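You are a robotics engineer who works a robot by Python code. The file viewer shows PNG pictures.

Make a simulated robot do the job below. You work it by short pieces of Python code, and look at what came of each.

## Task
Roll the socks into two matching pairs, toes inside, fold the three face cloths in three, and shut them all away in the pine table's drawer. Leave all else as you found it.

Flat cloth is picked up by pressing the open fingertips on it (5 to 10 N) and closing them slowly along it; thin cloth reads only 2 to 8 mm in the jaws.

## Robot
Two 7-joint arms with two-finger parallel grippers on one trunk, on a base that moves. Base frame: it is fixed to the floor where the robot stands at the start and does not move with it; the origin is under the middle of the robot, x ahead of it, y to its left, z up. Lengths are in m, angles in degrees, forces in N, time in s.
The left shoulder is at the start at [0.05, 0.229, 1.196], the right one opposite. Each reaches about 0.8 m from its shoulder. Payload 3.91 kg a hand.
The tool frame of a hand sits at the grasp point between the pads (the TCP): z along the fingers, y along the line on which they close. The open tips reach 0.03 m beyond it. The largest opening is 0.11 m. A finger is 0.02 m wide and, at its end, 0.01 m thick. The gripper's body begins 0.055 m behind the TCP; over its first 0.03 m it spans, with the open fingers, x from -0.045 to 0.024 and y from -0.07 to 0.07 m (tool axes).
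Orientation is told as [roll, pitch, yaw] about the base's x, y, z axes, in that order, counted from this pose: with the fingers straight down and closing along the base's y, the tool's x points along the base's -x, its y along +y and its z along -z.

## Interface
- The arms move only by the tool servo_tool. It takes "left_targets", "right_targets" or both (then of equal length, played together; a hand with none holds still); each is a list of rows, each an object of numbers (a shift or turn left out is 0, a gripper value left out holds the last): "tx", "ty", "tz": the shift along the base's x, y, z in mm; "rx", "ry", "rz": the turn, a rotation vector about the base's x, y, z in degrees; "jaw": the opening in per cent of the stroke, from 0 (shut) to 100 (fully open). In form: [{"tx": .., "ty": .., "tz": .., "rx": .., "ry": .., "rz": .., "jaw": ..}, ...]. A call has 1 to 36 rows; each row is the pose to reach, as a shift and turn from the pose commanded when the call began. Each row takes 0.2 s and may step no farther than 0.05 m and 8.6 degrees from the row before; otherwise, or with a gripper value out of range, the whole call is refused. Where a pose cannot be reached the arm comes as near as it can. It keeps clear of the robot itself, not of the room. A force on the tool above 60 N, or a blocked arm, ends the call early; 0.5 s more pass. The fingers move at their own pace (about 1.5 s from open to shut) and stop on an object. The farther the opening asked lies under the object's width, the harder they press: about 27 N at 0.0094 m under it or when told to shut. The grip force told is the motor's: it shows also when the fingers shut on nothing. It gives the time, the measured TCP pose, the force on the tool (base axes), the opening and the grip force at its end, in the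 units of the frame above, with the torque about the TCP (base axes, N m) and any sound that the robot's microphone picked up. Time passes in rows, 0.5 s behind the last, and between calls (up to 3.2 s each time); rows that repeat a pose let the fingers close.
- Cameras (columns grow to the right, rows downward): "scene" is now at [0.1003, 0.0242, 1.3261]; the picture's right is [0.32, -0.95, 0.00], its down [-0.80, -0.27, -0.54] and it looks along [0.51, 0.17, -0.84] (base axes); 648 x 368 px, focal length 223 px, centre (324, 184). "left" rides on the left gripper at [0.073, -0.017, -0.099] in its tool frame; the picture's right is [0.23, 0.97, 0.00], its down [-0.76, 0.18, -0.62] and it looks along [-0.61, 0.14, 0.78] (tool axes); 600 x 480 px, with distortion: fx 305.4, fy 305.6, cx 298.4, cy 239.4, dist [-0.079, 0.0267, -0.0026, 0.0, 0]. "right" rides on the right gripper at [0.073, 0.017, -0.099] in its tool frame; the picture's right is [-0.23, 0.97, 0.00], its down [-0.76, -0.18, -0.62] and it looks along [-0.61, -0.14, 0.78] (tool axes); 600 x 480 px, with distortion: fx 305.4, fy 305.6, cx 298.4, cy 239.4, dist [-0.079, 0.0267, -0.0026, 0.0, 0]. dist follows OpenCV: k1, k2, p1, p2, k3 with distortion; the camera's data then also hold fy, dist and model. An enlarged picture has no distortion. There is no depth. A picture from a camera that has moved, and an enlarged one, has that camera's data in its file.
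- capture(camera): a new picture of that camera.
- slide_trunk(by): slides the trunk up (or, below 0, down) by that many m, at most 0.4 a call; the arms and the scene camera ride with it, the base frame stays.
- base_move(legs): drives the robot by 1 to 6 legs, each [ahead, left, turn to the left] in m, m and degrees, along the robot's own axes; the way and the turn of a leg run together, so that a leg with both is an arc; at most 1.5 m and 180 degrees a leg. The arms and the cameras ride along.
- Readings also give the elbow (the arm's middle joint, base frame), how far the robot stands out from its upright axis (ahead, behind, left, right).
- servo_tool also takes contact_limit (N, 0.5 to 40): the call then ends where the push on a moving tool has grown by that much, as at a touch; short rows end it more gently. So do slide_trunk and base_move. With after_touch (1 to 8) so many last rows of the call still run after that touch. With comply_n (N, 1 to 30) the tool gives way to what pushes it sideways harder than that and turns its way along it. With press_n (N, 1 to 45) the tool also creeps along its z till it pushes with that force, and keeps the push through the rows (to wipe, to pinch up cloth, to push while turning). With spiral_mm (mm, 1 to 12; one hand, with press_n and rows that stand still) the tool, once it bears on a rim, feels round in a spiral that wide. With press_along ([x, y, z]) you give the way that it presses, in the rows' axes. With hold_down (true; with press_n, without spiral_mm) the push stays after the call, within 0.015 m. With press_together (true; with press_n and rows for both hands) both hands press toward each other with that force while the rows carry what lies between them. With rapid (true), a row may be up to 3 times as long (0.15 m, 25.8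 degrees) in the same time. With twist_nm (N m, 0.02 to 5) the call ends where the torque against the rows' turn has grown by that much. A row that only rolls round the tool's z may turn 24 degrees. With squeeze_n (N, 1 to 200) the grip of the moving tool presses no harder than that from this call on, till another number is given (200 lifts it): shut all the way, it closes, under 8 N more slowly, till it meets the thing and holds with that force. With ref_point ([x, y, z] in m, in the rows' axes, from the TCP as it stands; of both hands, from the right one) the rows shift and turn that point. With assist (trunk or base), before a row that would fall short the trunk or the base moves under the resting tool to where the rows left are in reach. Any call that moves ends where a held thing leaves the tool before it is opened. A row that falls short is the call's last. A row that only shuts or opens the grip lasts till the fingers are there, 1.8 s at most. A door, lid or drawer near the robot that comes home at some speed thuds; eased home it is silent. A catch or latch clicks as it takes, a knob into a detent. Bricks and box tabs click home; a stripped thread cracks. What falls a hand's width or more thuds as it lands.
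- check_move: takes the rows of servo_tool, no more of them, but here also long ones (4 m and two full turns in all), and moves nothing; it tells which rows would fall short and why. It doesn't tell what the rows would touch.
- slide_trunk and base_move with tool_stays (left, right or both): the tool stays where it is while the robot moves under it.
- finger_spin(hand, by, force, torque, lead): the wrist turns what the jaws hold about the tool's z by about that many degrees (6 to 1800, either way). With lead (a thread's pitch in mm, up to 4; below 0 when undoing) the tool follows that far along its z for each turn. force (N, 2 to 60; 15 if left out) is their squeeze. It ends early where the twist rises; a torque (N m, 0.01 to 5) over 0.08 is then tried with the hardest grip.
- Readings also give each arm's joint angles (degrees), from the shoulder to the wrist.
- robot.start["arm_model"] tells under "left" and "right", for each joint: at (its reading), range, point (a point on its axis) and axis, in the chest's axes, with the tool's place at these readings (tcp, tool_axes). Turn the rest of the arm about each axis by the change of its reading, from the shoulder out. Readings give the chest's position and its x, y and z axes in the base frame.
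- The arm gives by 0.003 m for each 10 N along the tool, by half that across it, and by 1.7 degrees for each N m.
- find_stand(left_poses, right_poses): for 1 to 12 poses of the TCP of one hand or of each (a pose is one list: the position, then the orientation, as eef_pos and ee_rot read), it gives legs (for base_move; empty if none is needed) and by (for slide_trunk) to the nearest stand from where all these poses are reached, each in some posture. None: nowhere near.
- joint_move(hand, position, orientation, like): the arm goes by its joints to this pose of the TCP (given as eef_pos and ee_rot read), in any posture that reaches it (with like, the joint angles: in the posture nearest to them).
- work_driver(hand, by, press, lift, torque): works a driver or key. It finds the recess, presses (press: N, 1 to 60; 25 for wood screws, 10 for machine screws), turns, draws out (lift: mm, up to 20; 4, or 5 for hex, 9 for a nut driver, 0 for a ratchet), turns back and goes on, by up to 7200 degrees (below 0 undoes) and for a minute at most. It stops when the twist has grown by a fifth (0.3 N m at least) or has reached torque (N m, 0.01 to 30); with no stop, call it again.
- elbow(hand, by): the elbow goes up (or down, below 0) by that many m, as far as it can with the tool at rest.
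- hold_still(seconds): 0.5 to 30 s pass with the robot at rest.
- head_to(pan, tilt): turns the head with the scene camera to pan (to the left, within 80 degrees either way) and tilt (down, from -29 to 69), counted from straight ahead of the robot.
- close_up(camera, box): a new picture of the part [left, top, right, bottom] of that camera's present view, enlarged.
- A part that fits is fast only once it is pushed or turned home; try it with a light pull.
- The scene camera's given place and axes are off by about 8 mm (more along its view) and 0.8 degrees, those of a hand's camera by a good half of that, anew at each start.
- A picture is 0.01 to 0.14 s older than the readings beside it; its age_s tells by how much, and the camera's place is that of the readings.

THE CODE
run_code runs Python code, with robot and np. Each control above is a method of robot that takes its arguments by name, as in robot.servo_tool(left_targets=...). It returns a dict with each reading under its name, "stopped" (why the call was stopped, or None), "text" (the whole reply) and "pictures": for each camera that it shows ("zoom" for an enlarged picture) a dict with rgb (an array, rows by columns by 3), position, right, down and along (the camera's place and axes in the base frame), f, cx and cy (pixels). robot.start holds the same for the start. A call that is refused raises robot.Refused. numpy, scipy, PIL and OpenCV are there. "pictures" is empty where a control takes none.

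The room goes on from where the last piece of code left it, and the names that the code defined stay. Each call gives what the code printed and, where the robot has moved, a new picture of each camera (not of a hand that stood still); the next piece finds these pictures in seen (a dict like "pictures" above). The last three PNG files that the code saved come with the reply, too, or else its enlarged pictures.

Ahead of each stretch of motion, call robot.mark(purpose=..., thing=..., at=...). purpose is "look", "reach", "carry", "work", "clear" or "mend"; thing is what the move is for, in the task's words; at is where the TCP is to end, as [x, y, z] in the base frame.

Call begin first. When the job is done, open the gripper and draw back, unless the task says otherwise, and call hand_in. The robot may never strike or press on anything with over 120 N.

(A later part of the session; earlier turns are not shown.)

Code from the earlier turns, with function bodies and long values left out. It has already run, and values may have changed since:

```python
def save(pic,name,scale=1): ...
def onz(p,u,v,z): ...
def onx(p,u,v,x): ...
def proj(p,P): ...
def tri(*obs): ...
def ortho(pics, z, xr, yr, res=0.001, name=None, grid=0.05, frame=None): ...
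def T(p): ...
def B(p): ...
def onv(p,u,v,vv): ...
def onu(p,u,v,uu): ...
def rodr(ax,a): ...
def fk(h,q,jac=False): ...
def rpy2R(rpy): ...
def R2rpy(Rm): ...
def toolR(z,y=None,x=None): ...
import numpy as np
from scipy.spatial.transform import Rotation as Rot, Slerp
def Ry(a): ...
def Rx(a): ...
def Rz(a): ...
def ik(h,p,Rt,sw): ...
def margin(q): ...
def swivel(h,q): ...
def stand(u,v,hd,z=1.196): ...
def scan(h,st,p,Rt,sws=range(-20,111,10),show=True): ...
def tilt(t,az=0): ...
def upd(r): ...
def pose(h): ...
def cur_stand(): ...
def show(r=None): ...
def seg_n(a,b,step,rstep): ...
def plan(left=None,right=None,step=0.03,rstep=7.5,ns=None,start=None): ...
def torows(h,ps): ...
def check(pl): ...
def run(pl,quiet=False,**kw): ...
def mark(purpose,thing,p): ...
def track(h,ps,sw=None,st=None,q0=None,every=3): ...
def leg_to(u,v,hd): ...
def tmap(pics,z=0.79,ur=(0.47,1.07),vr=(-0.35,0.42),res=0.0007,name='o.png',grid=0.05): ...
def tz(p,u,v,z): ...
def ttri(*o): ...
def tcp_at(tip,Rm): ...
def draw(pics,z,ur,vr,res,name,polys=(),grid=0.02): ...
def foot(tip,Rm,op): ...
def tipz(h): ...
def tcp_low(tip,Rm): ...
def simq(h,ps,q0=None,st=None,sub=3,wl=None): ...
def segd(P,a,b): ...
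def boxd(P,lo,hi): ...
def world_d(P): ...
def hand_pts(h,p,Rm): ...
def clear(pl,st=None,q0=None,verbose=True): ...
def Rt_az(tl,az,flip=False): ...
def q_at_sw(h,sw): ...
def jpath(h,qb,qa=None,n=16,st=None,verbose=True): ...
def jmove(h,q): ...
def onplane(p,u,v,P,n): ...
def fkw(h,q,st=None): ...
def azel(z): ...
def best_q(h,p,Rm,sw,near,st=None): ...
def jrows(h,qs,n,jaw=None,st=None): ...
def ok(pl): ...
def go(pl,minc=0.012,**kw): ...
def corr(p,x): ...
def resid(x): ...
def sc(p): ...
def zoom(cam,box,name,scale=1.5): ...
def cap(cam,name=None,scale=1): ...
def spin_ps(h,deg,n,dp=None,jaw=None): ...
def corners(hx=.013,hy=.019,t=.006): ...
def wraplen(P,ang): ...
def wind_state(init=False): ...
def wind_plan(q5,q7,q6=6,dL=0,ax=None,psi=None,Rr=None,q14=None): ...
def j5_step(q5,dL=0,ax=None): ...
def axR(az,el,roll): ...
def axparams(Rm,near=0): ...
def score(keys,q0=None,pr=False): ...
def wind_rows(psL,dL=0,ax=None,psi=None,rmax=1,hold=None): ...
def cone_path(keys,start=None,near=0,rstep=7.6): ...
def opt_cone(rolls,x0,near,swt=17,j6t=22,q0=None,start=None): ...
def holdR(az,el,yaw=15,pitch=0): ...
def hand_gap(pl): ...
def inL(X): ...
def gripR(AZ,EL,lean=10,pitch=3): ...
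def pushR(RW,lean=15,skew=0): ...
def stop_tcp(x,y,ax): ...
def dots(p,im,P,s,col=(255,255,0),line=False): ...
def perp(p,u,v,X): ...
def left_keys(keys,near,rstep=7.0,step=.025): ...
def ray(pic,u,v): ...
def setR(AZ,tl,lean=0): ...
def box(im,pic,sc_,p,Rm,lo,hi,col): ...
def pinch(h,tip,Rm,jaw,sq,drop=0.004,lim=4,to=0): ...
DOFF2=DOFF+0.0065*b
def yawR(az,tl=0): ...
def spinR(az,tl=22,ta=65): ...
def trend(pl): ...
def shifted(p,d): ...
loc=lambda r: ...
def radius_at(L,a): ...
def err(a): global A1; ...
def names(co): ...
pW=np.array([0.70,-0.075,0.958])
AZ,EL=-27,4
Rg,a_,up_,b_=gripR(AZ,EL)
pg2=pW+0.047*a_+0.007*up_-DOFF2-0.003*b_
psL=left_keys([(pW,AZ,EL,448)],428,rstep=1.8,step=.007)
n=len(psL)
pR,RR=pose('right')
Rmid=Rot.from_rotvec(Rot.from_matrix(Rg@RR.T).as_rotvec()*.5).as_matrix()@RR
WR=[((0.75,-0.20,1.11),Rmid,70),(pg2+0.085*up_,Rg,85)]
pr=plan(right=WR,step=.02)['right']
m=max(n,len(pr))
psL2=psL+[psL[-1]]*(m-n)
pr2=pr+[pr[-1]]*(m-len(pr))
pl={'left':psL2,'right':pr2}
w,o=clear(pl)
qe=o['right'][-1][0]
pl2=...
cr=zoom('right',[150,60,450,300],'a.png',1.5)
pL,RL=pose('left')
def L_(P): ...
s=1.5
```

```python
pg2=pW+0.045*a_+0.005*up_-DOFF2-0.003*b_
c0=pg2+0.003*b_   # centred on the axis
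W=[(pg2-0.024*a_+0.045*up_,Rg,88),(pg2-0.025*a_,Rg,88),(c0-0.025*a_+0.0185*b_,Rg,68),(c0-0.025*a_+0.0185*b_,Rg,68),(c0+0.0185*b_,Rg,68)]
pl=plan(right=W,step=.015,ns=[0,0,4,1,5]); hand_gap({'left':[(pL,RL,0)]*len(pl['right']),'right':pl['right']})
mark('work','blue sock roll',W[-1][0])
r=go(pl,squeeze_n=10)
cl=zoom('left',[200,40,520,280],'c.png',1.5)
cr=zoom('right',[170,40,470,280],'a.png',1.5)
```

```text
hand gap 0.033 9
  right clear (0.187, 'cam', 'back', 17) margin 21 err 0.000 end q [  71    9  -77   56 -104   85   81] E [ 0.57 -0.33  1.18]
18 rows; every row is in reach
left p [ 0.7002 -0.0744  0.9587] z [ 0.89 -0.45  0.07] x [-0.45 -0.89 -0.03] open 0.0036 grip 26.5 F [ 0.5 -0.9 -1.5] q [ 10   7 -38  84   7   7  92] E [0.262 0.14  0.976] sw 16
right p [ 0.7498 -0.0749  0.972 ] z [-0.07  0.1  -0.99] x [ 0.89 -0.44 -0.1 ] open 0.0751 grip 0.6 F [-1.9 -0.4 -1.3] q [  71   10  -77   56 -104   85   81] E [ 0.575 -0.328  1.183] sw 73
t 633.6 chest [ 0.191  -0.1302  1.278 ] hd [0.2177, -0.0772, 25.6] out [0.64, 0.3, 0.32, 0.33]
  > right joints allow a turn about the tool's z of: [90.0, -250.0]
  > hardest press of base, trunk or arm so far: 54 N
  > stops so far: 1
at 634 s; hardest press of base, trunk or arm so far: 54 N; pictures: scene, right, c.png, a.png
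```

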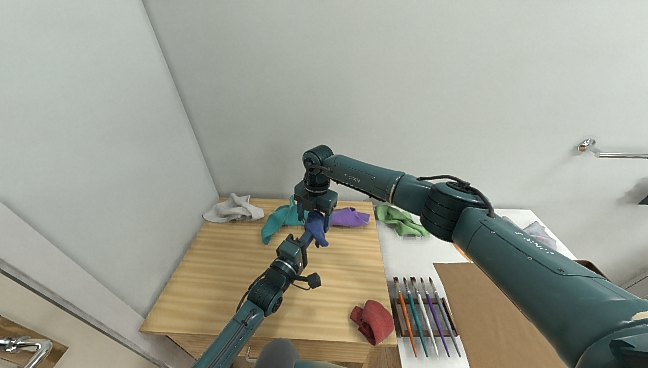

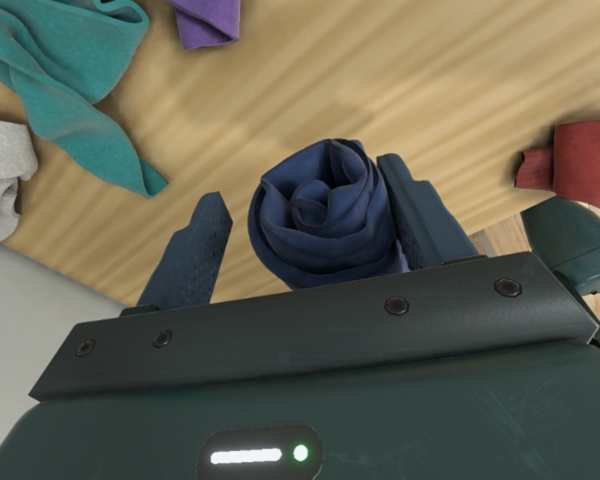

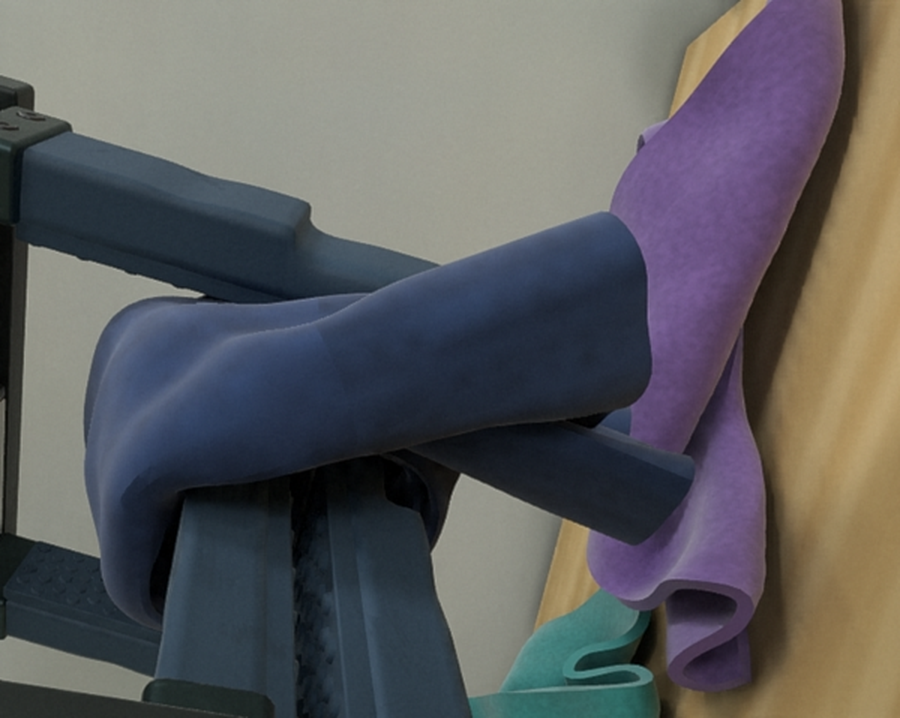

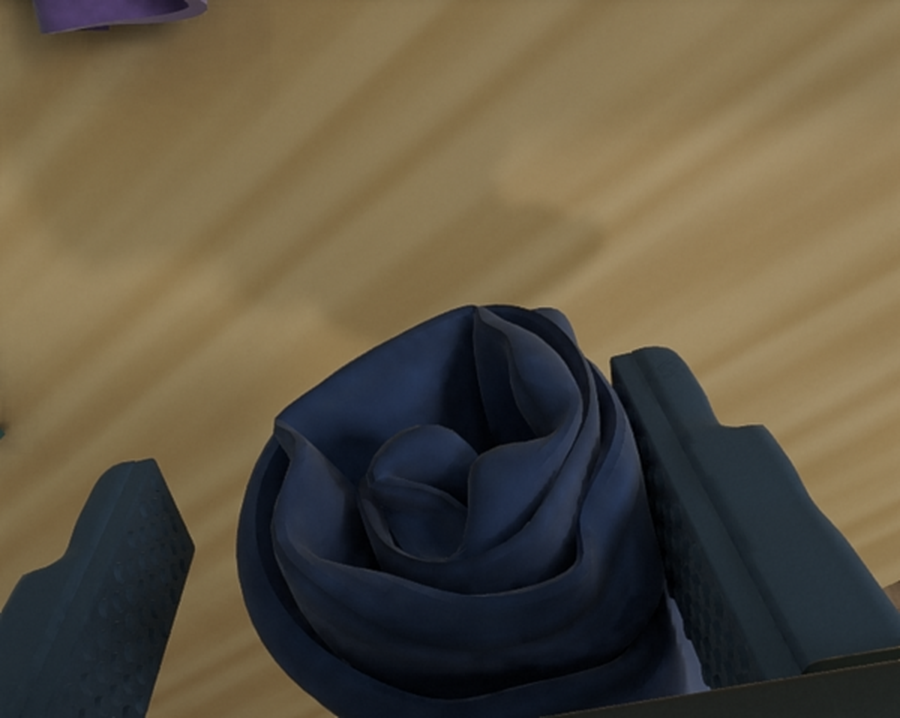

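```python
print([L_(onplane(cl,x/1.5,y/1.5,pL+RL[:,0]*xx,RL[:,0])) for (x,y) in ((330,462),(460,432)) for xx in (.02,.03)])
W=[(c0+0.012*b_,Rg,52),(c0+0.004*b_,Rg,34),(c0-0.002*b_,Rg,16),(c0-0.002*b_,Rg,0),(c0-0.002*b_,Rg,0)]
pl=plan(right=W,ns=[2,2,2,1,2])
mark('reach','blue sock roll',W[-1][0])
r=go(pl,squeeze_n=10)
cl=zoom('left',[200,40,520,280],'c.png',1.5)
cr=zoom('right',[170,40,470,280],'a.png',1.5)
```

```text
[array([ 0.02 ,  0.003, -0.002]), array([ 0.03 , -0.001, -0.02 ]), array([0.02 , 0.025, 0.016]), array([ 0.03 ,  0.017, -0.005])]
  right clear (0.189, 'cam', 'back', 0) margin 30 err 0.000 end q [  70   14  -77   63 -104   85   83] E [ 0.57 -0.35  1.18]
9 rows; every row is in reach
left p [ 0.6995 -0.0747  0.9585] z [ 0.89 -0.45  0.07] x [-0.45 -0.89 -0.04] open 0.0036 grip 26.4 F [-2.7 -2.6 -1.4] q [ 10   7 -38  84   7   7  92] E [0.262 0.141 0.976] sw 16
right p [ 0.7404 -0.0924  0.9722] z [-0.07  0.09 -0.99] x [ 0.89 -0.44 -0.1 ] open 0.031 grip 8.2 F [ 1.2  1.4 -1.4] q [  70   14  -78   63 -104   85   83] E [ 0.575 -0.351  1.18 ] sw 74
t 638.5 chest [ 0.191  -0.1303  1.278 ] hd [0.2177, -0.0772, 25.6] out [0.63, 0.3, 0.32, 0.35]
  > left_mean force: [-1.88, -3.38, -1.51]
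  > right_mean force: [0.89, 1.87, -1.18]
  > right joints allow a turn about the tool's z of: [90.0, -250.0]
  > hardest press of base, trunk or arm so far: 54 N
  > stops so far: 1
at 639 s; hardest press of base, trunk or arm so far: 54 N; pictures: scene, right, c.png, a.png
```

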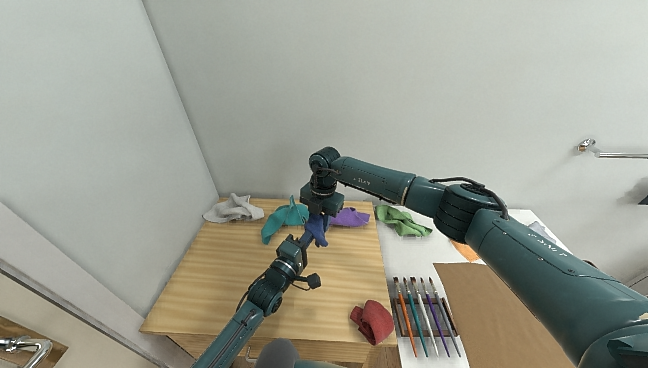

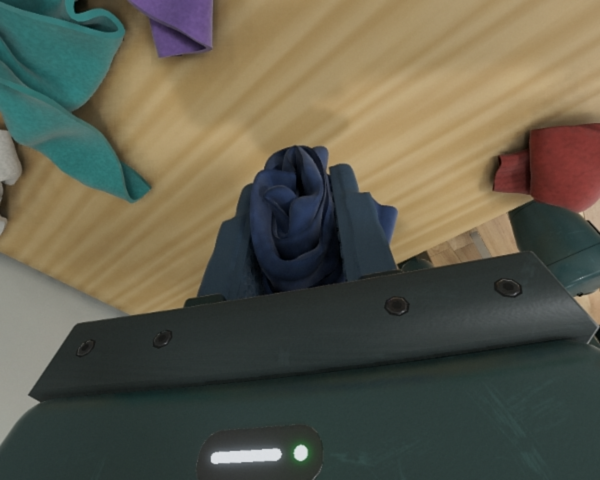

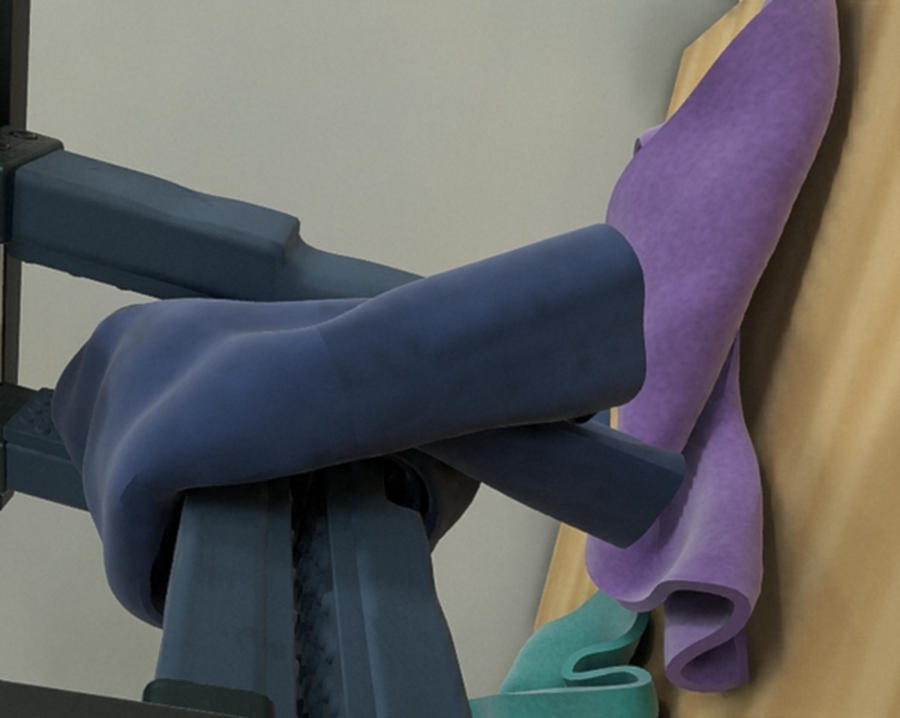

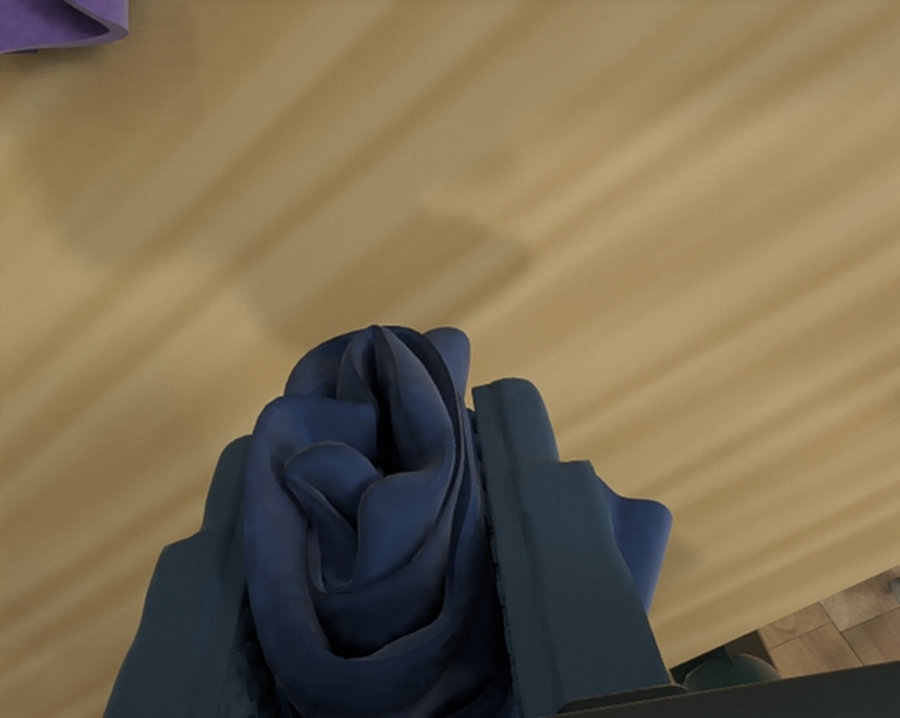

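```python
pL,RL=pose('left')
mark('clear','blue sock roll',pL-0.07*a_)
pl=plan(left=[(pL,RL,7),(pL-0.007*a_,RL,7),(pL-0.007*a_,RL,7)],ns=[3,3,4])
r=go(pl)
cl=zoom('left',[200,40,520,280],'c.png',1.5)
cr=zoom('right',[170,40,470,280],'a.png',1.5)
```

```text
left clear (0.08, 'body', 'table', 0) margin 30 err 0.000 end q [  9   8 -38  86   7   7  92] E [0.26 0.15 0.98]
10 rows; every row is in reach
left p [ 0.6943 -0.0712  0.9579] z [ 0.89 -0.46  0.07] x [-0.45 -0.89 -0.04] open 0.0067 grip 0.1 F [ 0.5 -2.  -2.1] q [  9   8 -38  86   7   6  92] E [0.257 0.145 0.975] sw 17
right p [ 0.7397 -0.0935  0.9716] z [-0.07  0.09 -0.99] x [ 0.89 -0.44 -0.1 ] open 0.0203 grip 6.5 F [-1.7  0.7 -0.9] q [  70   14  -78   63 -104   85   83] E [ 0.574 -0.352  1.179] sw 74
t 641.1 chest [ 0.191  -0.1302  1.278 ] hd [0.2177, -0.0772, 25.6] out [0.62, 0.3, 0.33, 0.36]
  > left_mean force: [0.59, -1.78, -1.67]
  > right_mean force: [-1.55, 0.31, -1.04]
  > left joints allow a turn about the tool's z of: [140.0, -130.0]
  > hardest press of base, trunk or arm so far: 54 N
  > stops so far: 1
at 642 s; hardest press of base, trunk or arm so far: 54 N; pictures: scene, right, left, c.png, a.png
```

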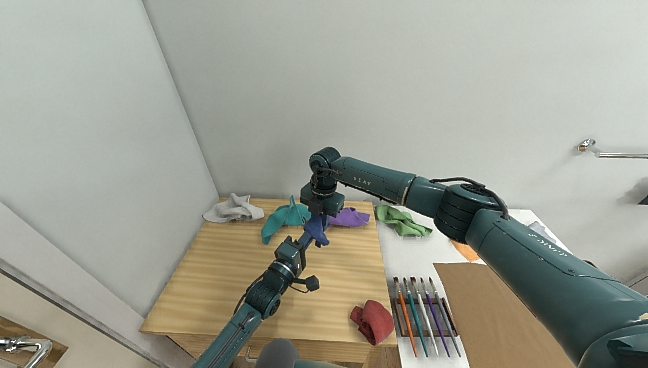

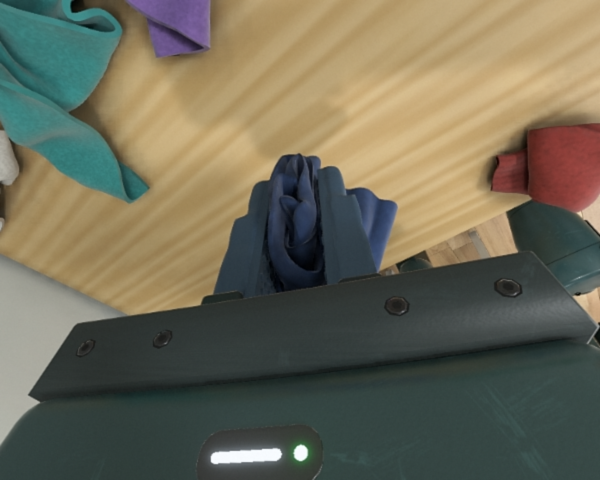

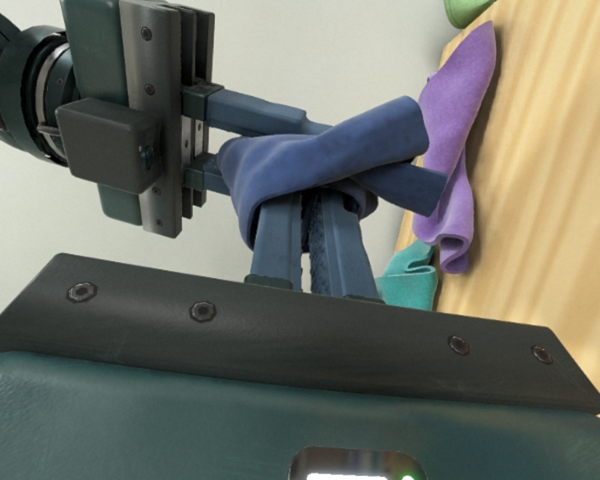

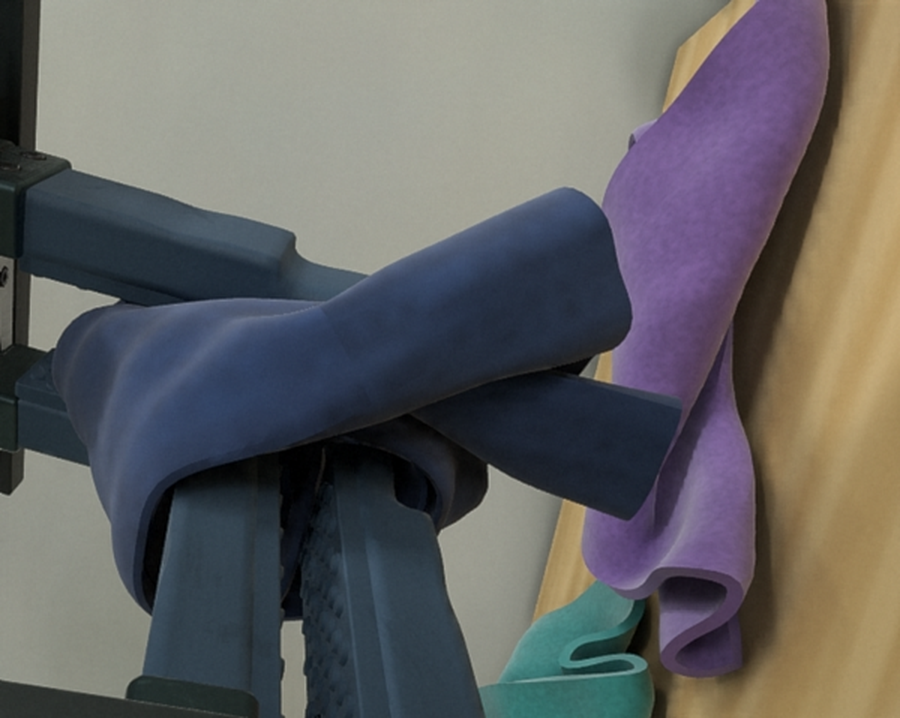

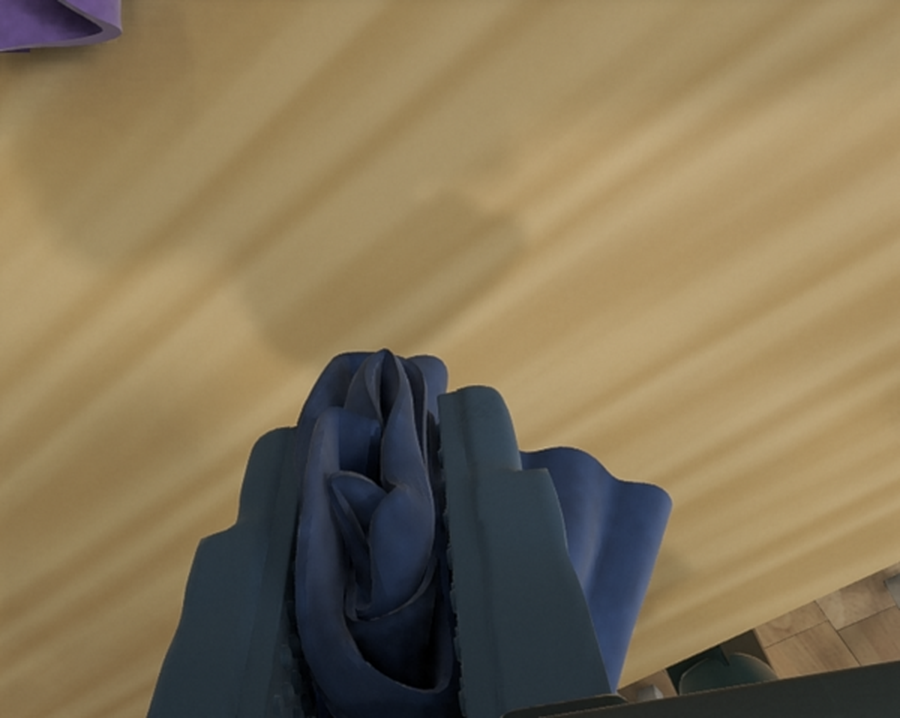

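```python
pL,RL=pose('left'); pR,RR=pose('right')
pl=plan(left=[(pL-0.005*a_,axR(AZ,EL,445),6),(pL-0.011*a_,axR(AZ,EL,442),6),(pL-0.011*a_,axR(AZ,EL,442),6)],ns=[3,3,4])
r=go(pl)
cl=zoom('left',[200,40,520,280],'c.png',1.5)
cr=zoom('right',[170,40,470,280],'a.png',1.5)
```

```text
left clear (0.078, 'body', 'table', 9) margin 31 err 0.000 end q [  7   9 -37  88   5   6  89] E [0.25 0.15 0.97]
10 rows; every row is in reach
left p [ 0.6845 -0.0662  0.9573] z [ 0.89 -0.45  0.07] x [-0.44 -0.89 -0.13] open 0.007 grip 0.1 F [-0.1 -2.3 -1.3] q [  7   9 -37  88   5   6  88] E [0.245 0.147 0.974] sw 16
right p [ 0.7398 -0.0932  0.9718] z [-0.07  0.09 -0.99] x [ 0.89 -0.44 -0.1 ] open 0.0168 grip 8.5 F [-1.6  0.7 -1.3] q [  70   14  -78   63 -104   85   84] E [ 0.574 -0.352  1.179] sw 74
t 644.8 chest [ 0.191  -0.1303  1.278 ] hd [0.2177, -0.0772, 25.6] out [0.62, 0.3, 0.33, 0.36]
  > left_mean force: [0.84, -2.12, -1.08]
  > right_mean force: [-1.89, 0.53, -1.32]
  > left joints allow a turn about the tool's z of: [140.0, -140.0]
  > hardest press of base, trunk or arm so far: 54 N
  > stops so far: 1
at 645 s; hardest press of base, trunk or arm so far: 54 N; pictures: scene, right, left, c.png, a.png
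```

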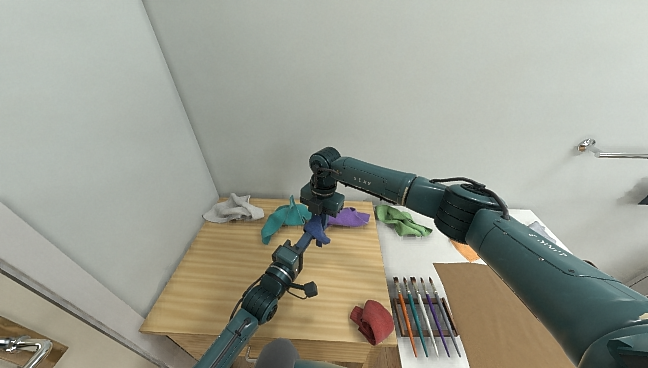

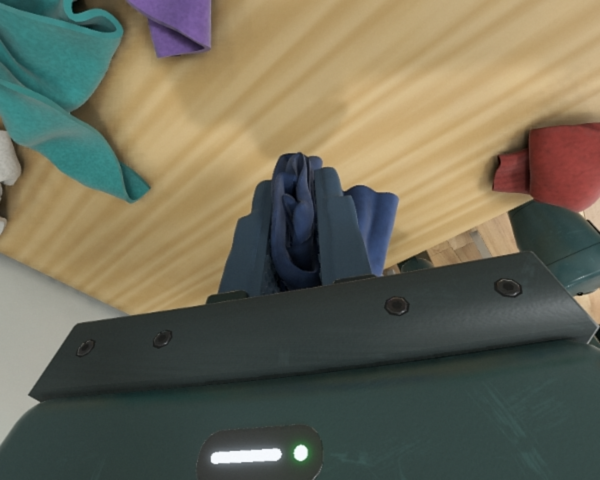

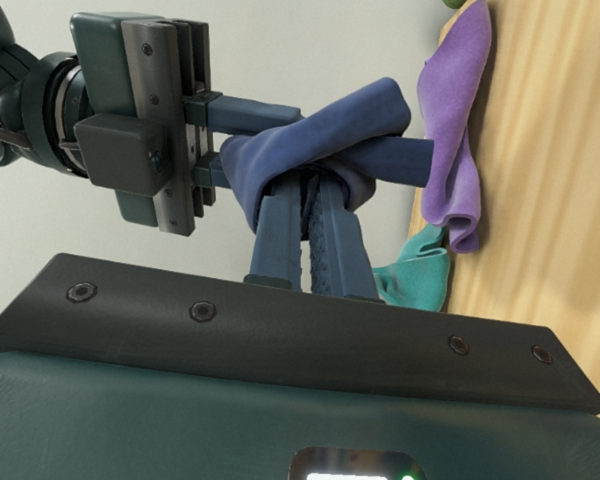

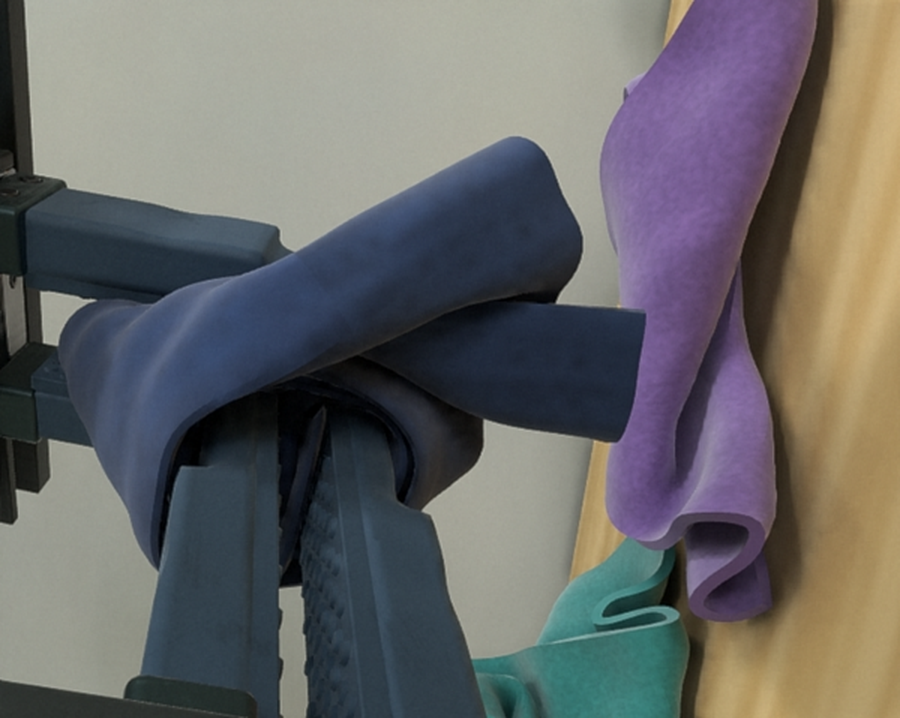

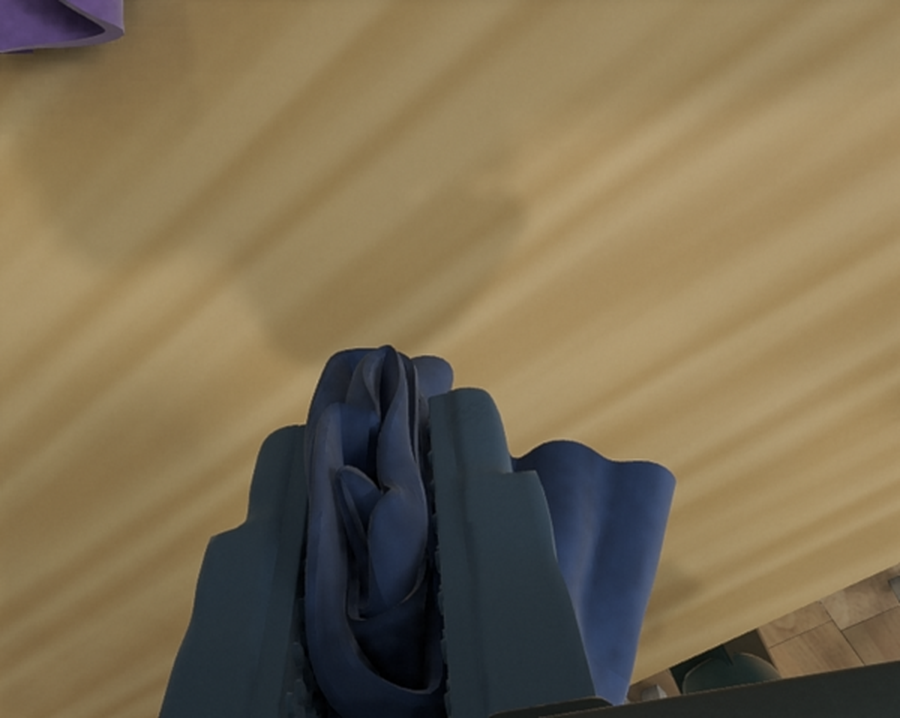

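```python
pL,RL=pose('left')
pl=plan(left=[(pL-0.014*a_,axR(AZ,EL,438),6),(pL-0.03*a_,axR(AZ,EL,434),6),(pL-0.055*a_,axR(AZ,EL,430),6)],ns=[5,5,3])
r=go(pl)
cl=zoom('left',[180,60,460,280],'c.png',1.5)
z2=zoom('scene',[280,180,370,270],'b.png',2)
```

```text
left clear (0.073, 'body', 'table', 12) margin 32 err 0.000 end q [ -2  14 -35  97  -1   7  82] E [0.2  0.17 0.97]
13 rows; every row is in reach
left p [ 0.6351 -0.0419  0.9535] z [ 0.89 -0.46  0.07] x [-0.41 -0.85 -0.34] open 0.007 grip 0.1 F [-0.6 -1.7 -1.5] q [ -2  15 -35  97   0   7  81] E [0.196 0.171 0.975] sw 18
right p [ 0.7398 -0.0933  0.9717] z [-0.07  0.09 -0.99] x [ 0.89 -0.44 -0.1 ] open 0.0166 grip 8.2 F [-0.5  0.7 -1.2] q [  70   14  -78   63 -104   85   83] E [ 0.575 -0.353  1.179] sw 74
t 647.9 chest [ 0.1911 -0.1304  1.278 ] hd [0.2177, -0.0772, 25.6] out [0.62, 0.3, 0.36, 0.36]
  > left joints allow a turn about the tool's z of: [140.0, -150.0]
  > hardest press of base, trunk or arm so far: 54 N
  > stops so far: 1
at 648 s; hardest press of base, trunk or arm so far: 54 N; pictures: scene, left, c.png, b.png
```

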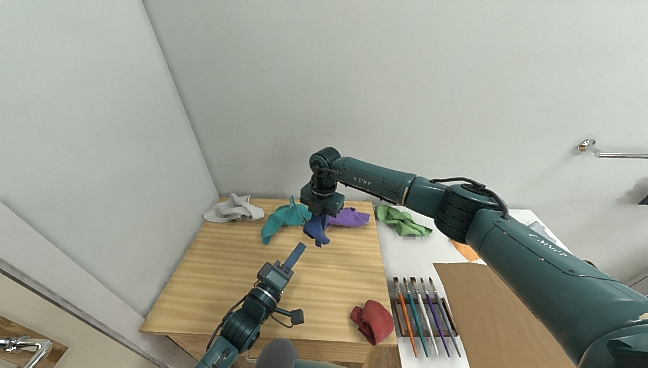

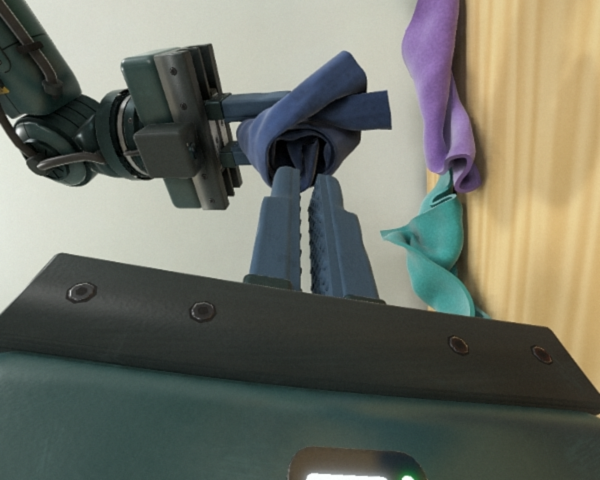

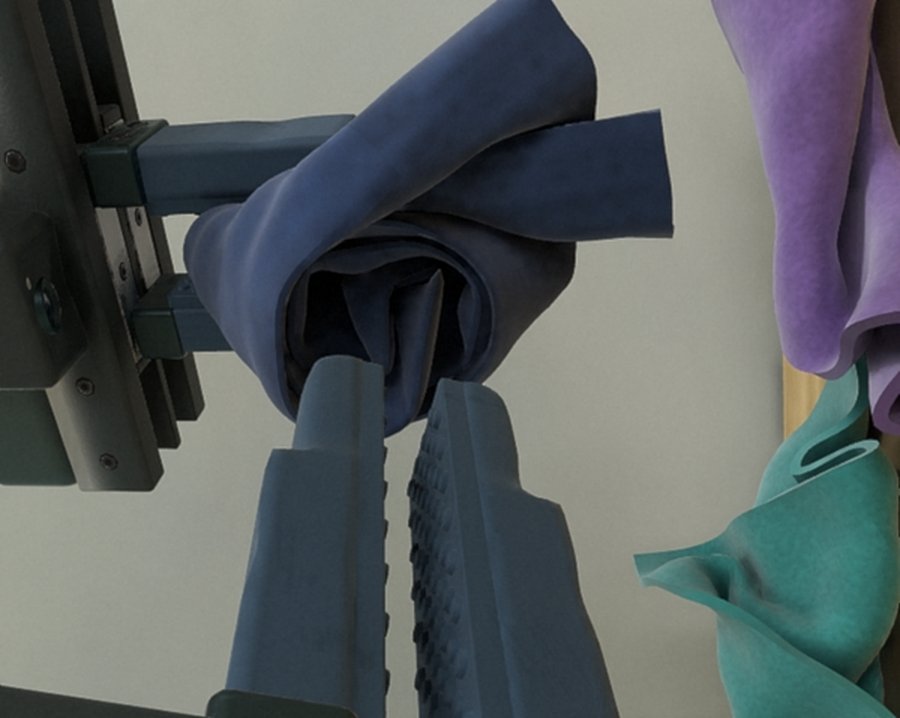

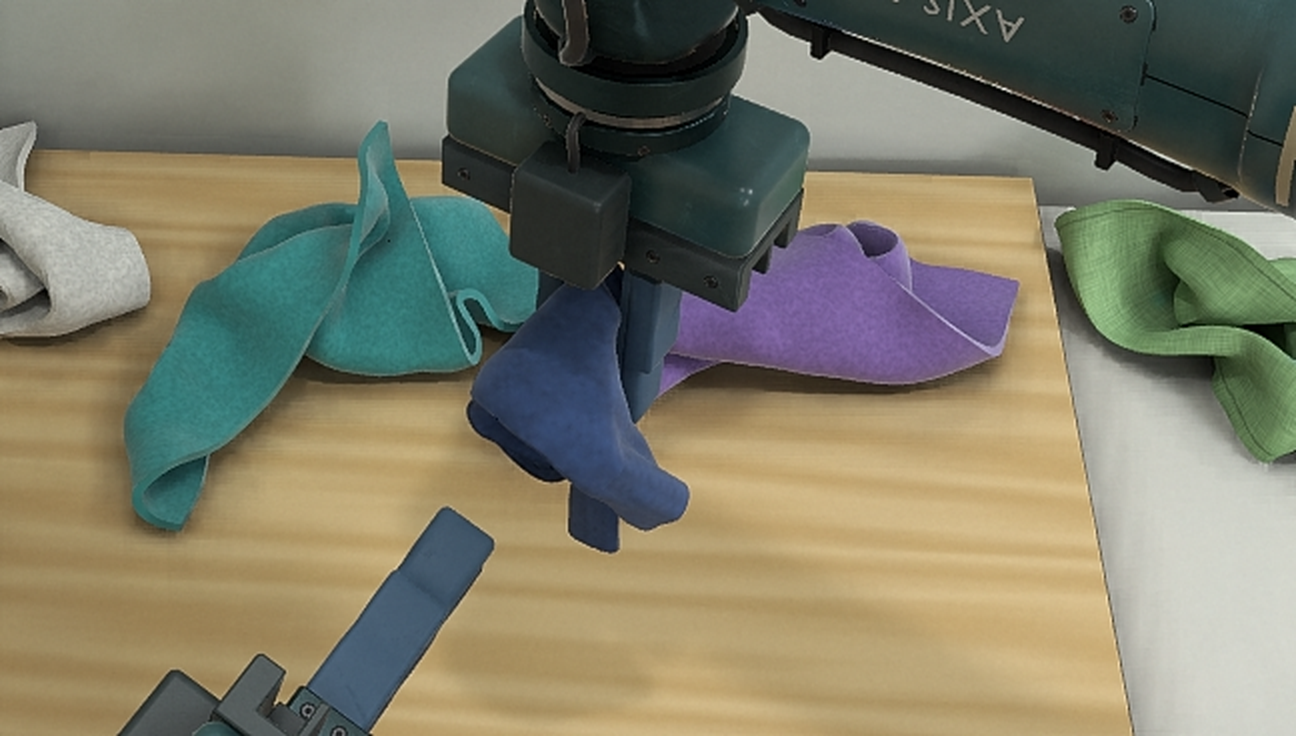

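```python
Rs=setR(-12,52)
W=[((0.745,-0.125,0.945),setR(-22,28),0),((0.735,-0.165,0.888),setR(-14,48),0),((0.728,-0.205,0.862),Rs,0),((0.722,-0.243,0.847),Rs,0)]
pl=plan(right=W,step=.013); hand_gap({'left':[pose('left')+(0,)]*len(pl['right']),'right':pl['right']})
pe=np.array(W[-1][0]); print('lowest tip',min((pe+Rs@np.array([x,y,.03]))[2] for x in(-.01,.01) for y in(-.018,.018)), 'opened',min((pe+Rs@np.array([x,y,.03]))[2] for x in(-.01,.01) for y in(-.033,.033)))
mark('carry','blue sock roll',pe)
r=go(pl,minc=.012)
z2=zoom('scene',[320,225,420,325],'b.png',2)
```

```text
hand gap 0.121 0
lowest tip 0.8143459621753092 opened 0.8025258008712084
  right clear (0.026, 'body', 'white', 17) margin 36 err 0.001 end q [ 31  43 -54  71 -69  43  10] E [ 0.45 -0.52  1.08]
18 rows; every row is in reach
left p [ 0.6351 -0.0416  0.9534] z [ 0.89 -0.46  0.07] x [-0.41 -0.85 -0.34] open 0.007 grip 0.1 F [-0.7 -1.7 -1.4] q [ -2  15 -35  97   0   7  81] E [0.196 0.171 0.975] sw 18
right p [ 0.7224 -0.2431  0.8469] z [ 0.16  0.77 -0.62] x [ 0.98 -0.21  0.  ] open 0.0159 grip 8.0 F [-0.7  1.3 -1.5] q [ 32  43 -54  71 -69  44  10] E [ 0.447 -0.519  1.081] sw 74
t 652.0 chest [ 0.191  -0.1303  1.278 ] hd [0.2177, -0.0772, 25.6] out [0.56, 0.3, 0.36, 0.5]
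  > right joints allow a turn about the tool's z of: [220.0, -180.0]
  > hardest press of base, trunk or arm so far: 54 N
  > stops so far: 1
at 652 s; hardest press of base, trunk or arm so far: 54 N; pictures: scene, right, b.png
```

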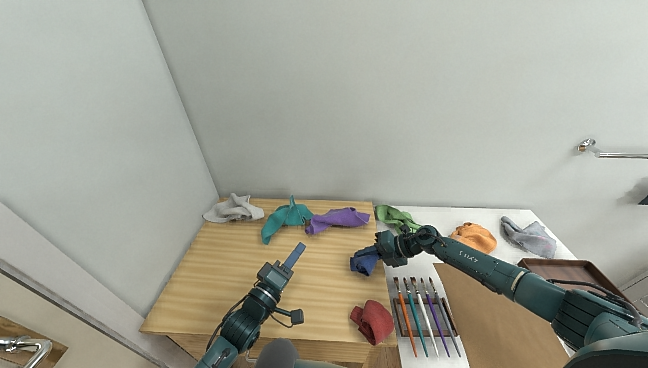

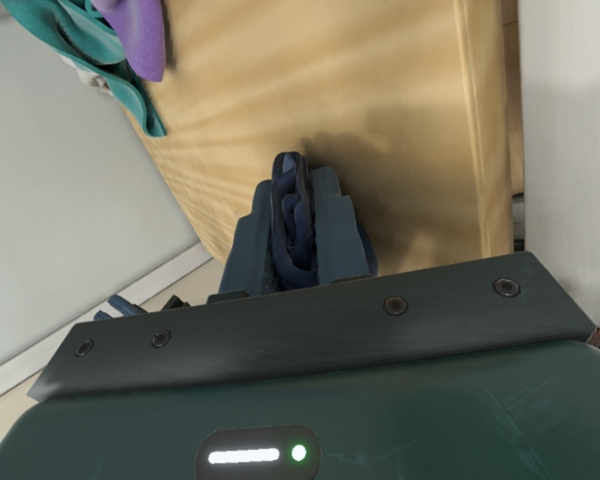

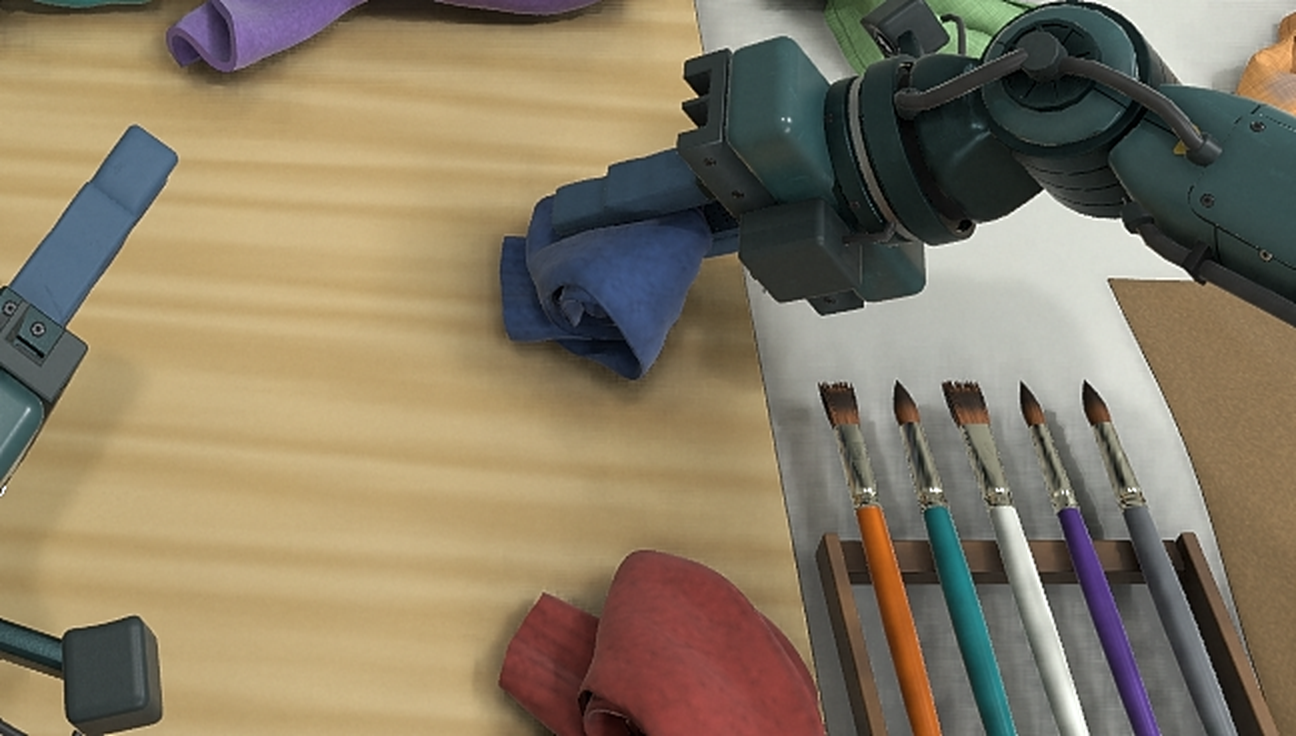

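```python
p,Rm=pose('right'); yu=Rm[:,1]*np.sign(Rm[2,1]); ax_=Rm[:,0]
p1=p+[0,-0.003,-0.007]; p2=p1+0.0155*yu
r=go(plan(right=[(p1,Rs,0)],ns=[2]),quiet=True,minc=.01)
mark('clear','blue sock roll',p2+0.06*ax_+[0,0,.08])
W=[(p1,Rs,15),(p2,Rs,43),(p2,Rs,43),(p2+0.05*ax_,Rs,43),(p2+0.06*ax_+[0,0,.03],Rs,43),(p2+0.05*ax_+[0,0,.10],setR(-12,42),50)]
r=go(plan(right=W,ns=[1,5,1,7,2,3]),minc=.01)
z2=zoom('scene',[320,225,420,325],'b.png',2)
```

```text
right clear (0.019, 'body', 'white', 1) margin 65 err 0.000 end q [ 31  42 -53  70 -69  44   8] E [ 0.45 -0.52  1.08]
2 rows; every row is in reach
  right clear (0.019, 'body', 'white', 0) margin 54 err 0.001 end q [ 50  47 -61  77 -81  54  34] E [ 0.49 -0.53  1.14]
19 rows; every row is in reach
left p [ 0.6351 -0.0415  0.9534] z [ 0.89 -0.46  0.07] x [-0.41 -0.85 -0.34] open 0.007 grip 0.0 F [-0.8 -1.7 -1.7] q [ -2  15 -35  97   0   7  81] E [0.196 0.171 0.975] sw 18
right p [ 0.7725 -0.2474  0.952 ] z [ 0.14  0.65 -0.74] x [ 0.98 -0.21  0.01] open 0.0554 grip 0.1 F [-0.7  1.5 -1.8] q [ 50  47 -61  77 -81  54  34] E [ 0.494 -0.527  1.142] sw 75
t 659.4 chest [ 0.1908 -0.1302  1.2779] hd [0.2177, -0.0772, 25.6] out [0.61, 0.3, 0.36, 0.51]
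  > right joints allow a turn about the tool's z of: [140.0, -200.0]
  > hardest press of base, trunk or arm so far: 54 N
  > stops so far: 1
at 659 s; hardest press of base, trunk or arm so far: 54 N; pictures: scene, right, b.png
```

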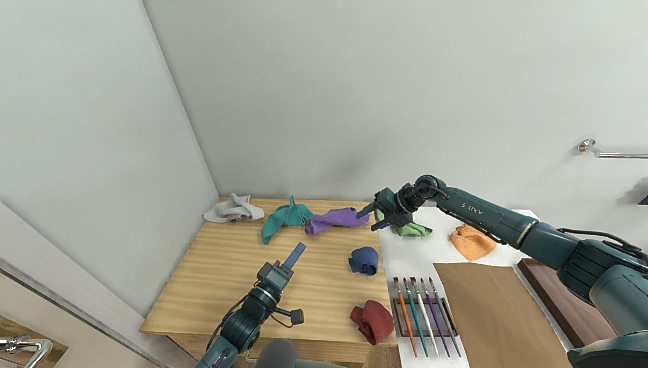

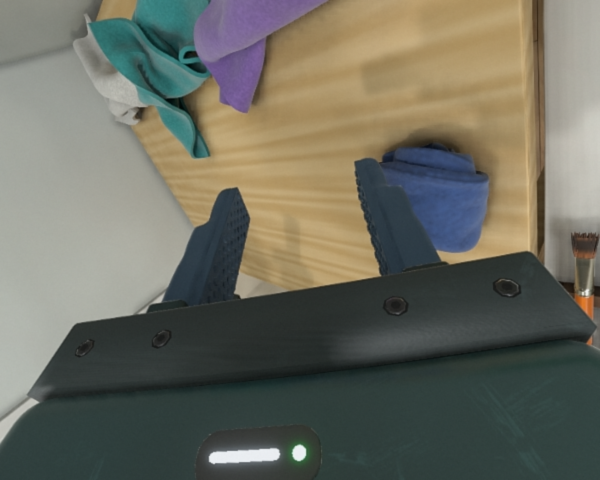

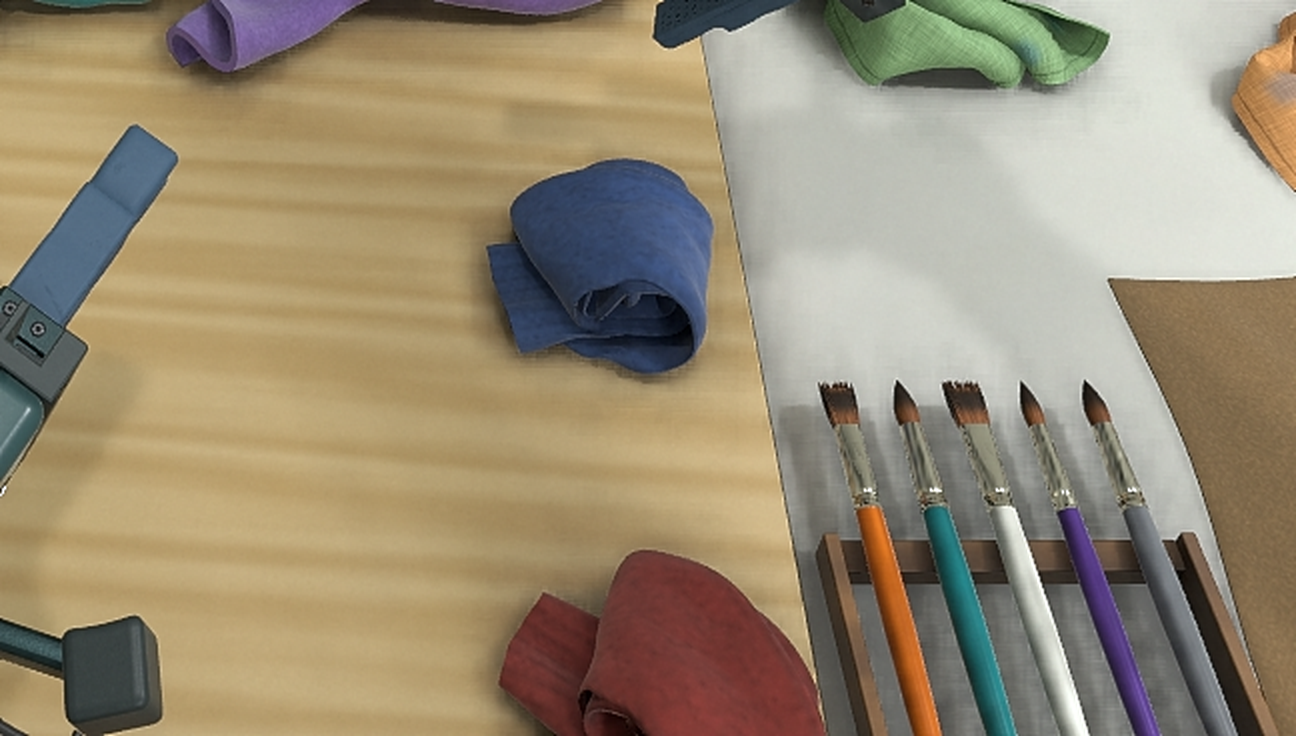

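```python
zP=zoom('scene',[298,195,378,245],'a.png',2)
zT=zoom('scene',[245,188,325,248],'b.png',2)
zG=zoom('scene',[195,185,275,230],'c.png',2)
```

```text
at 659 s; hardest press of base, trunk or arm so far: 54 N; pictures: a.png, b.png, c.png
```

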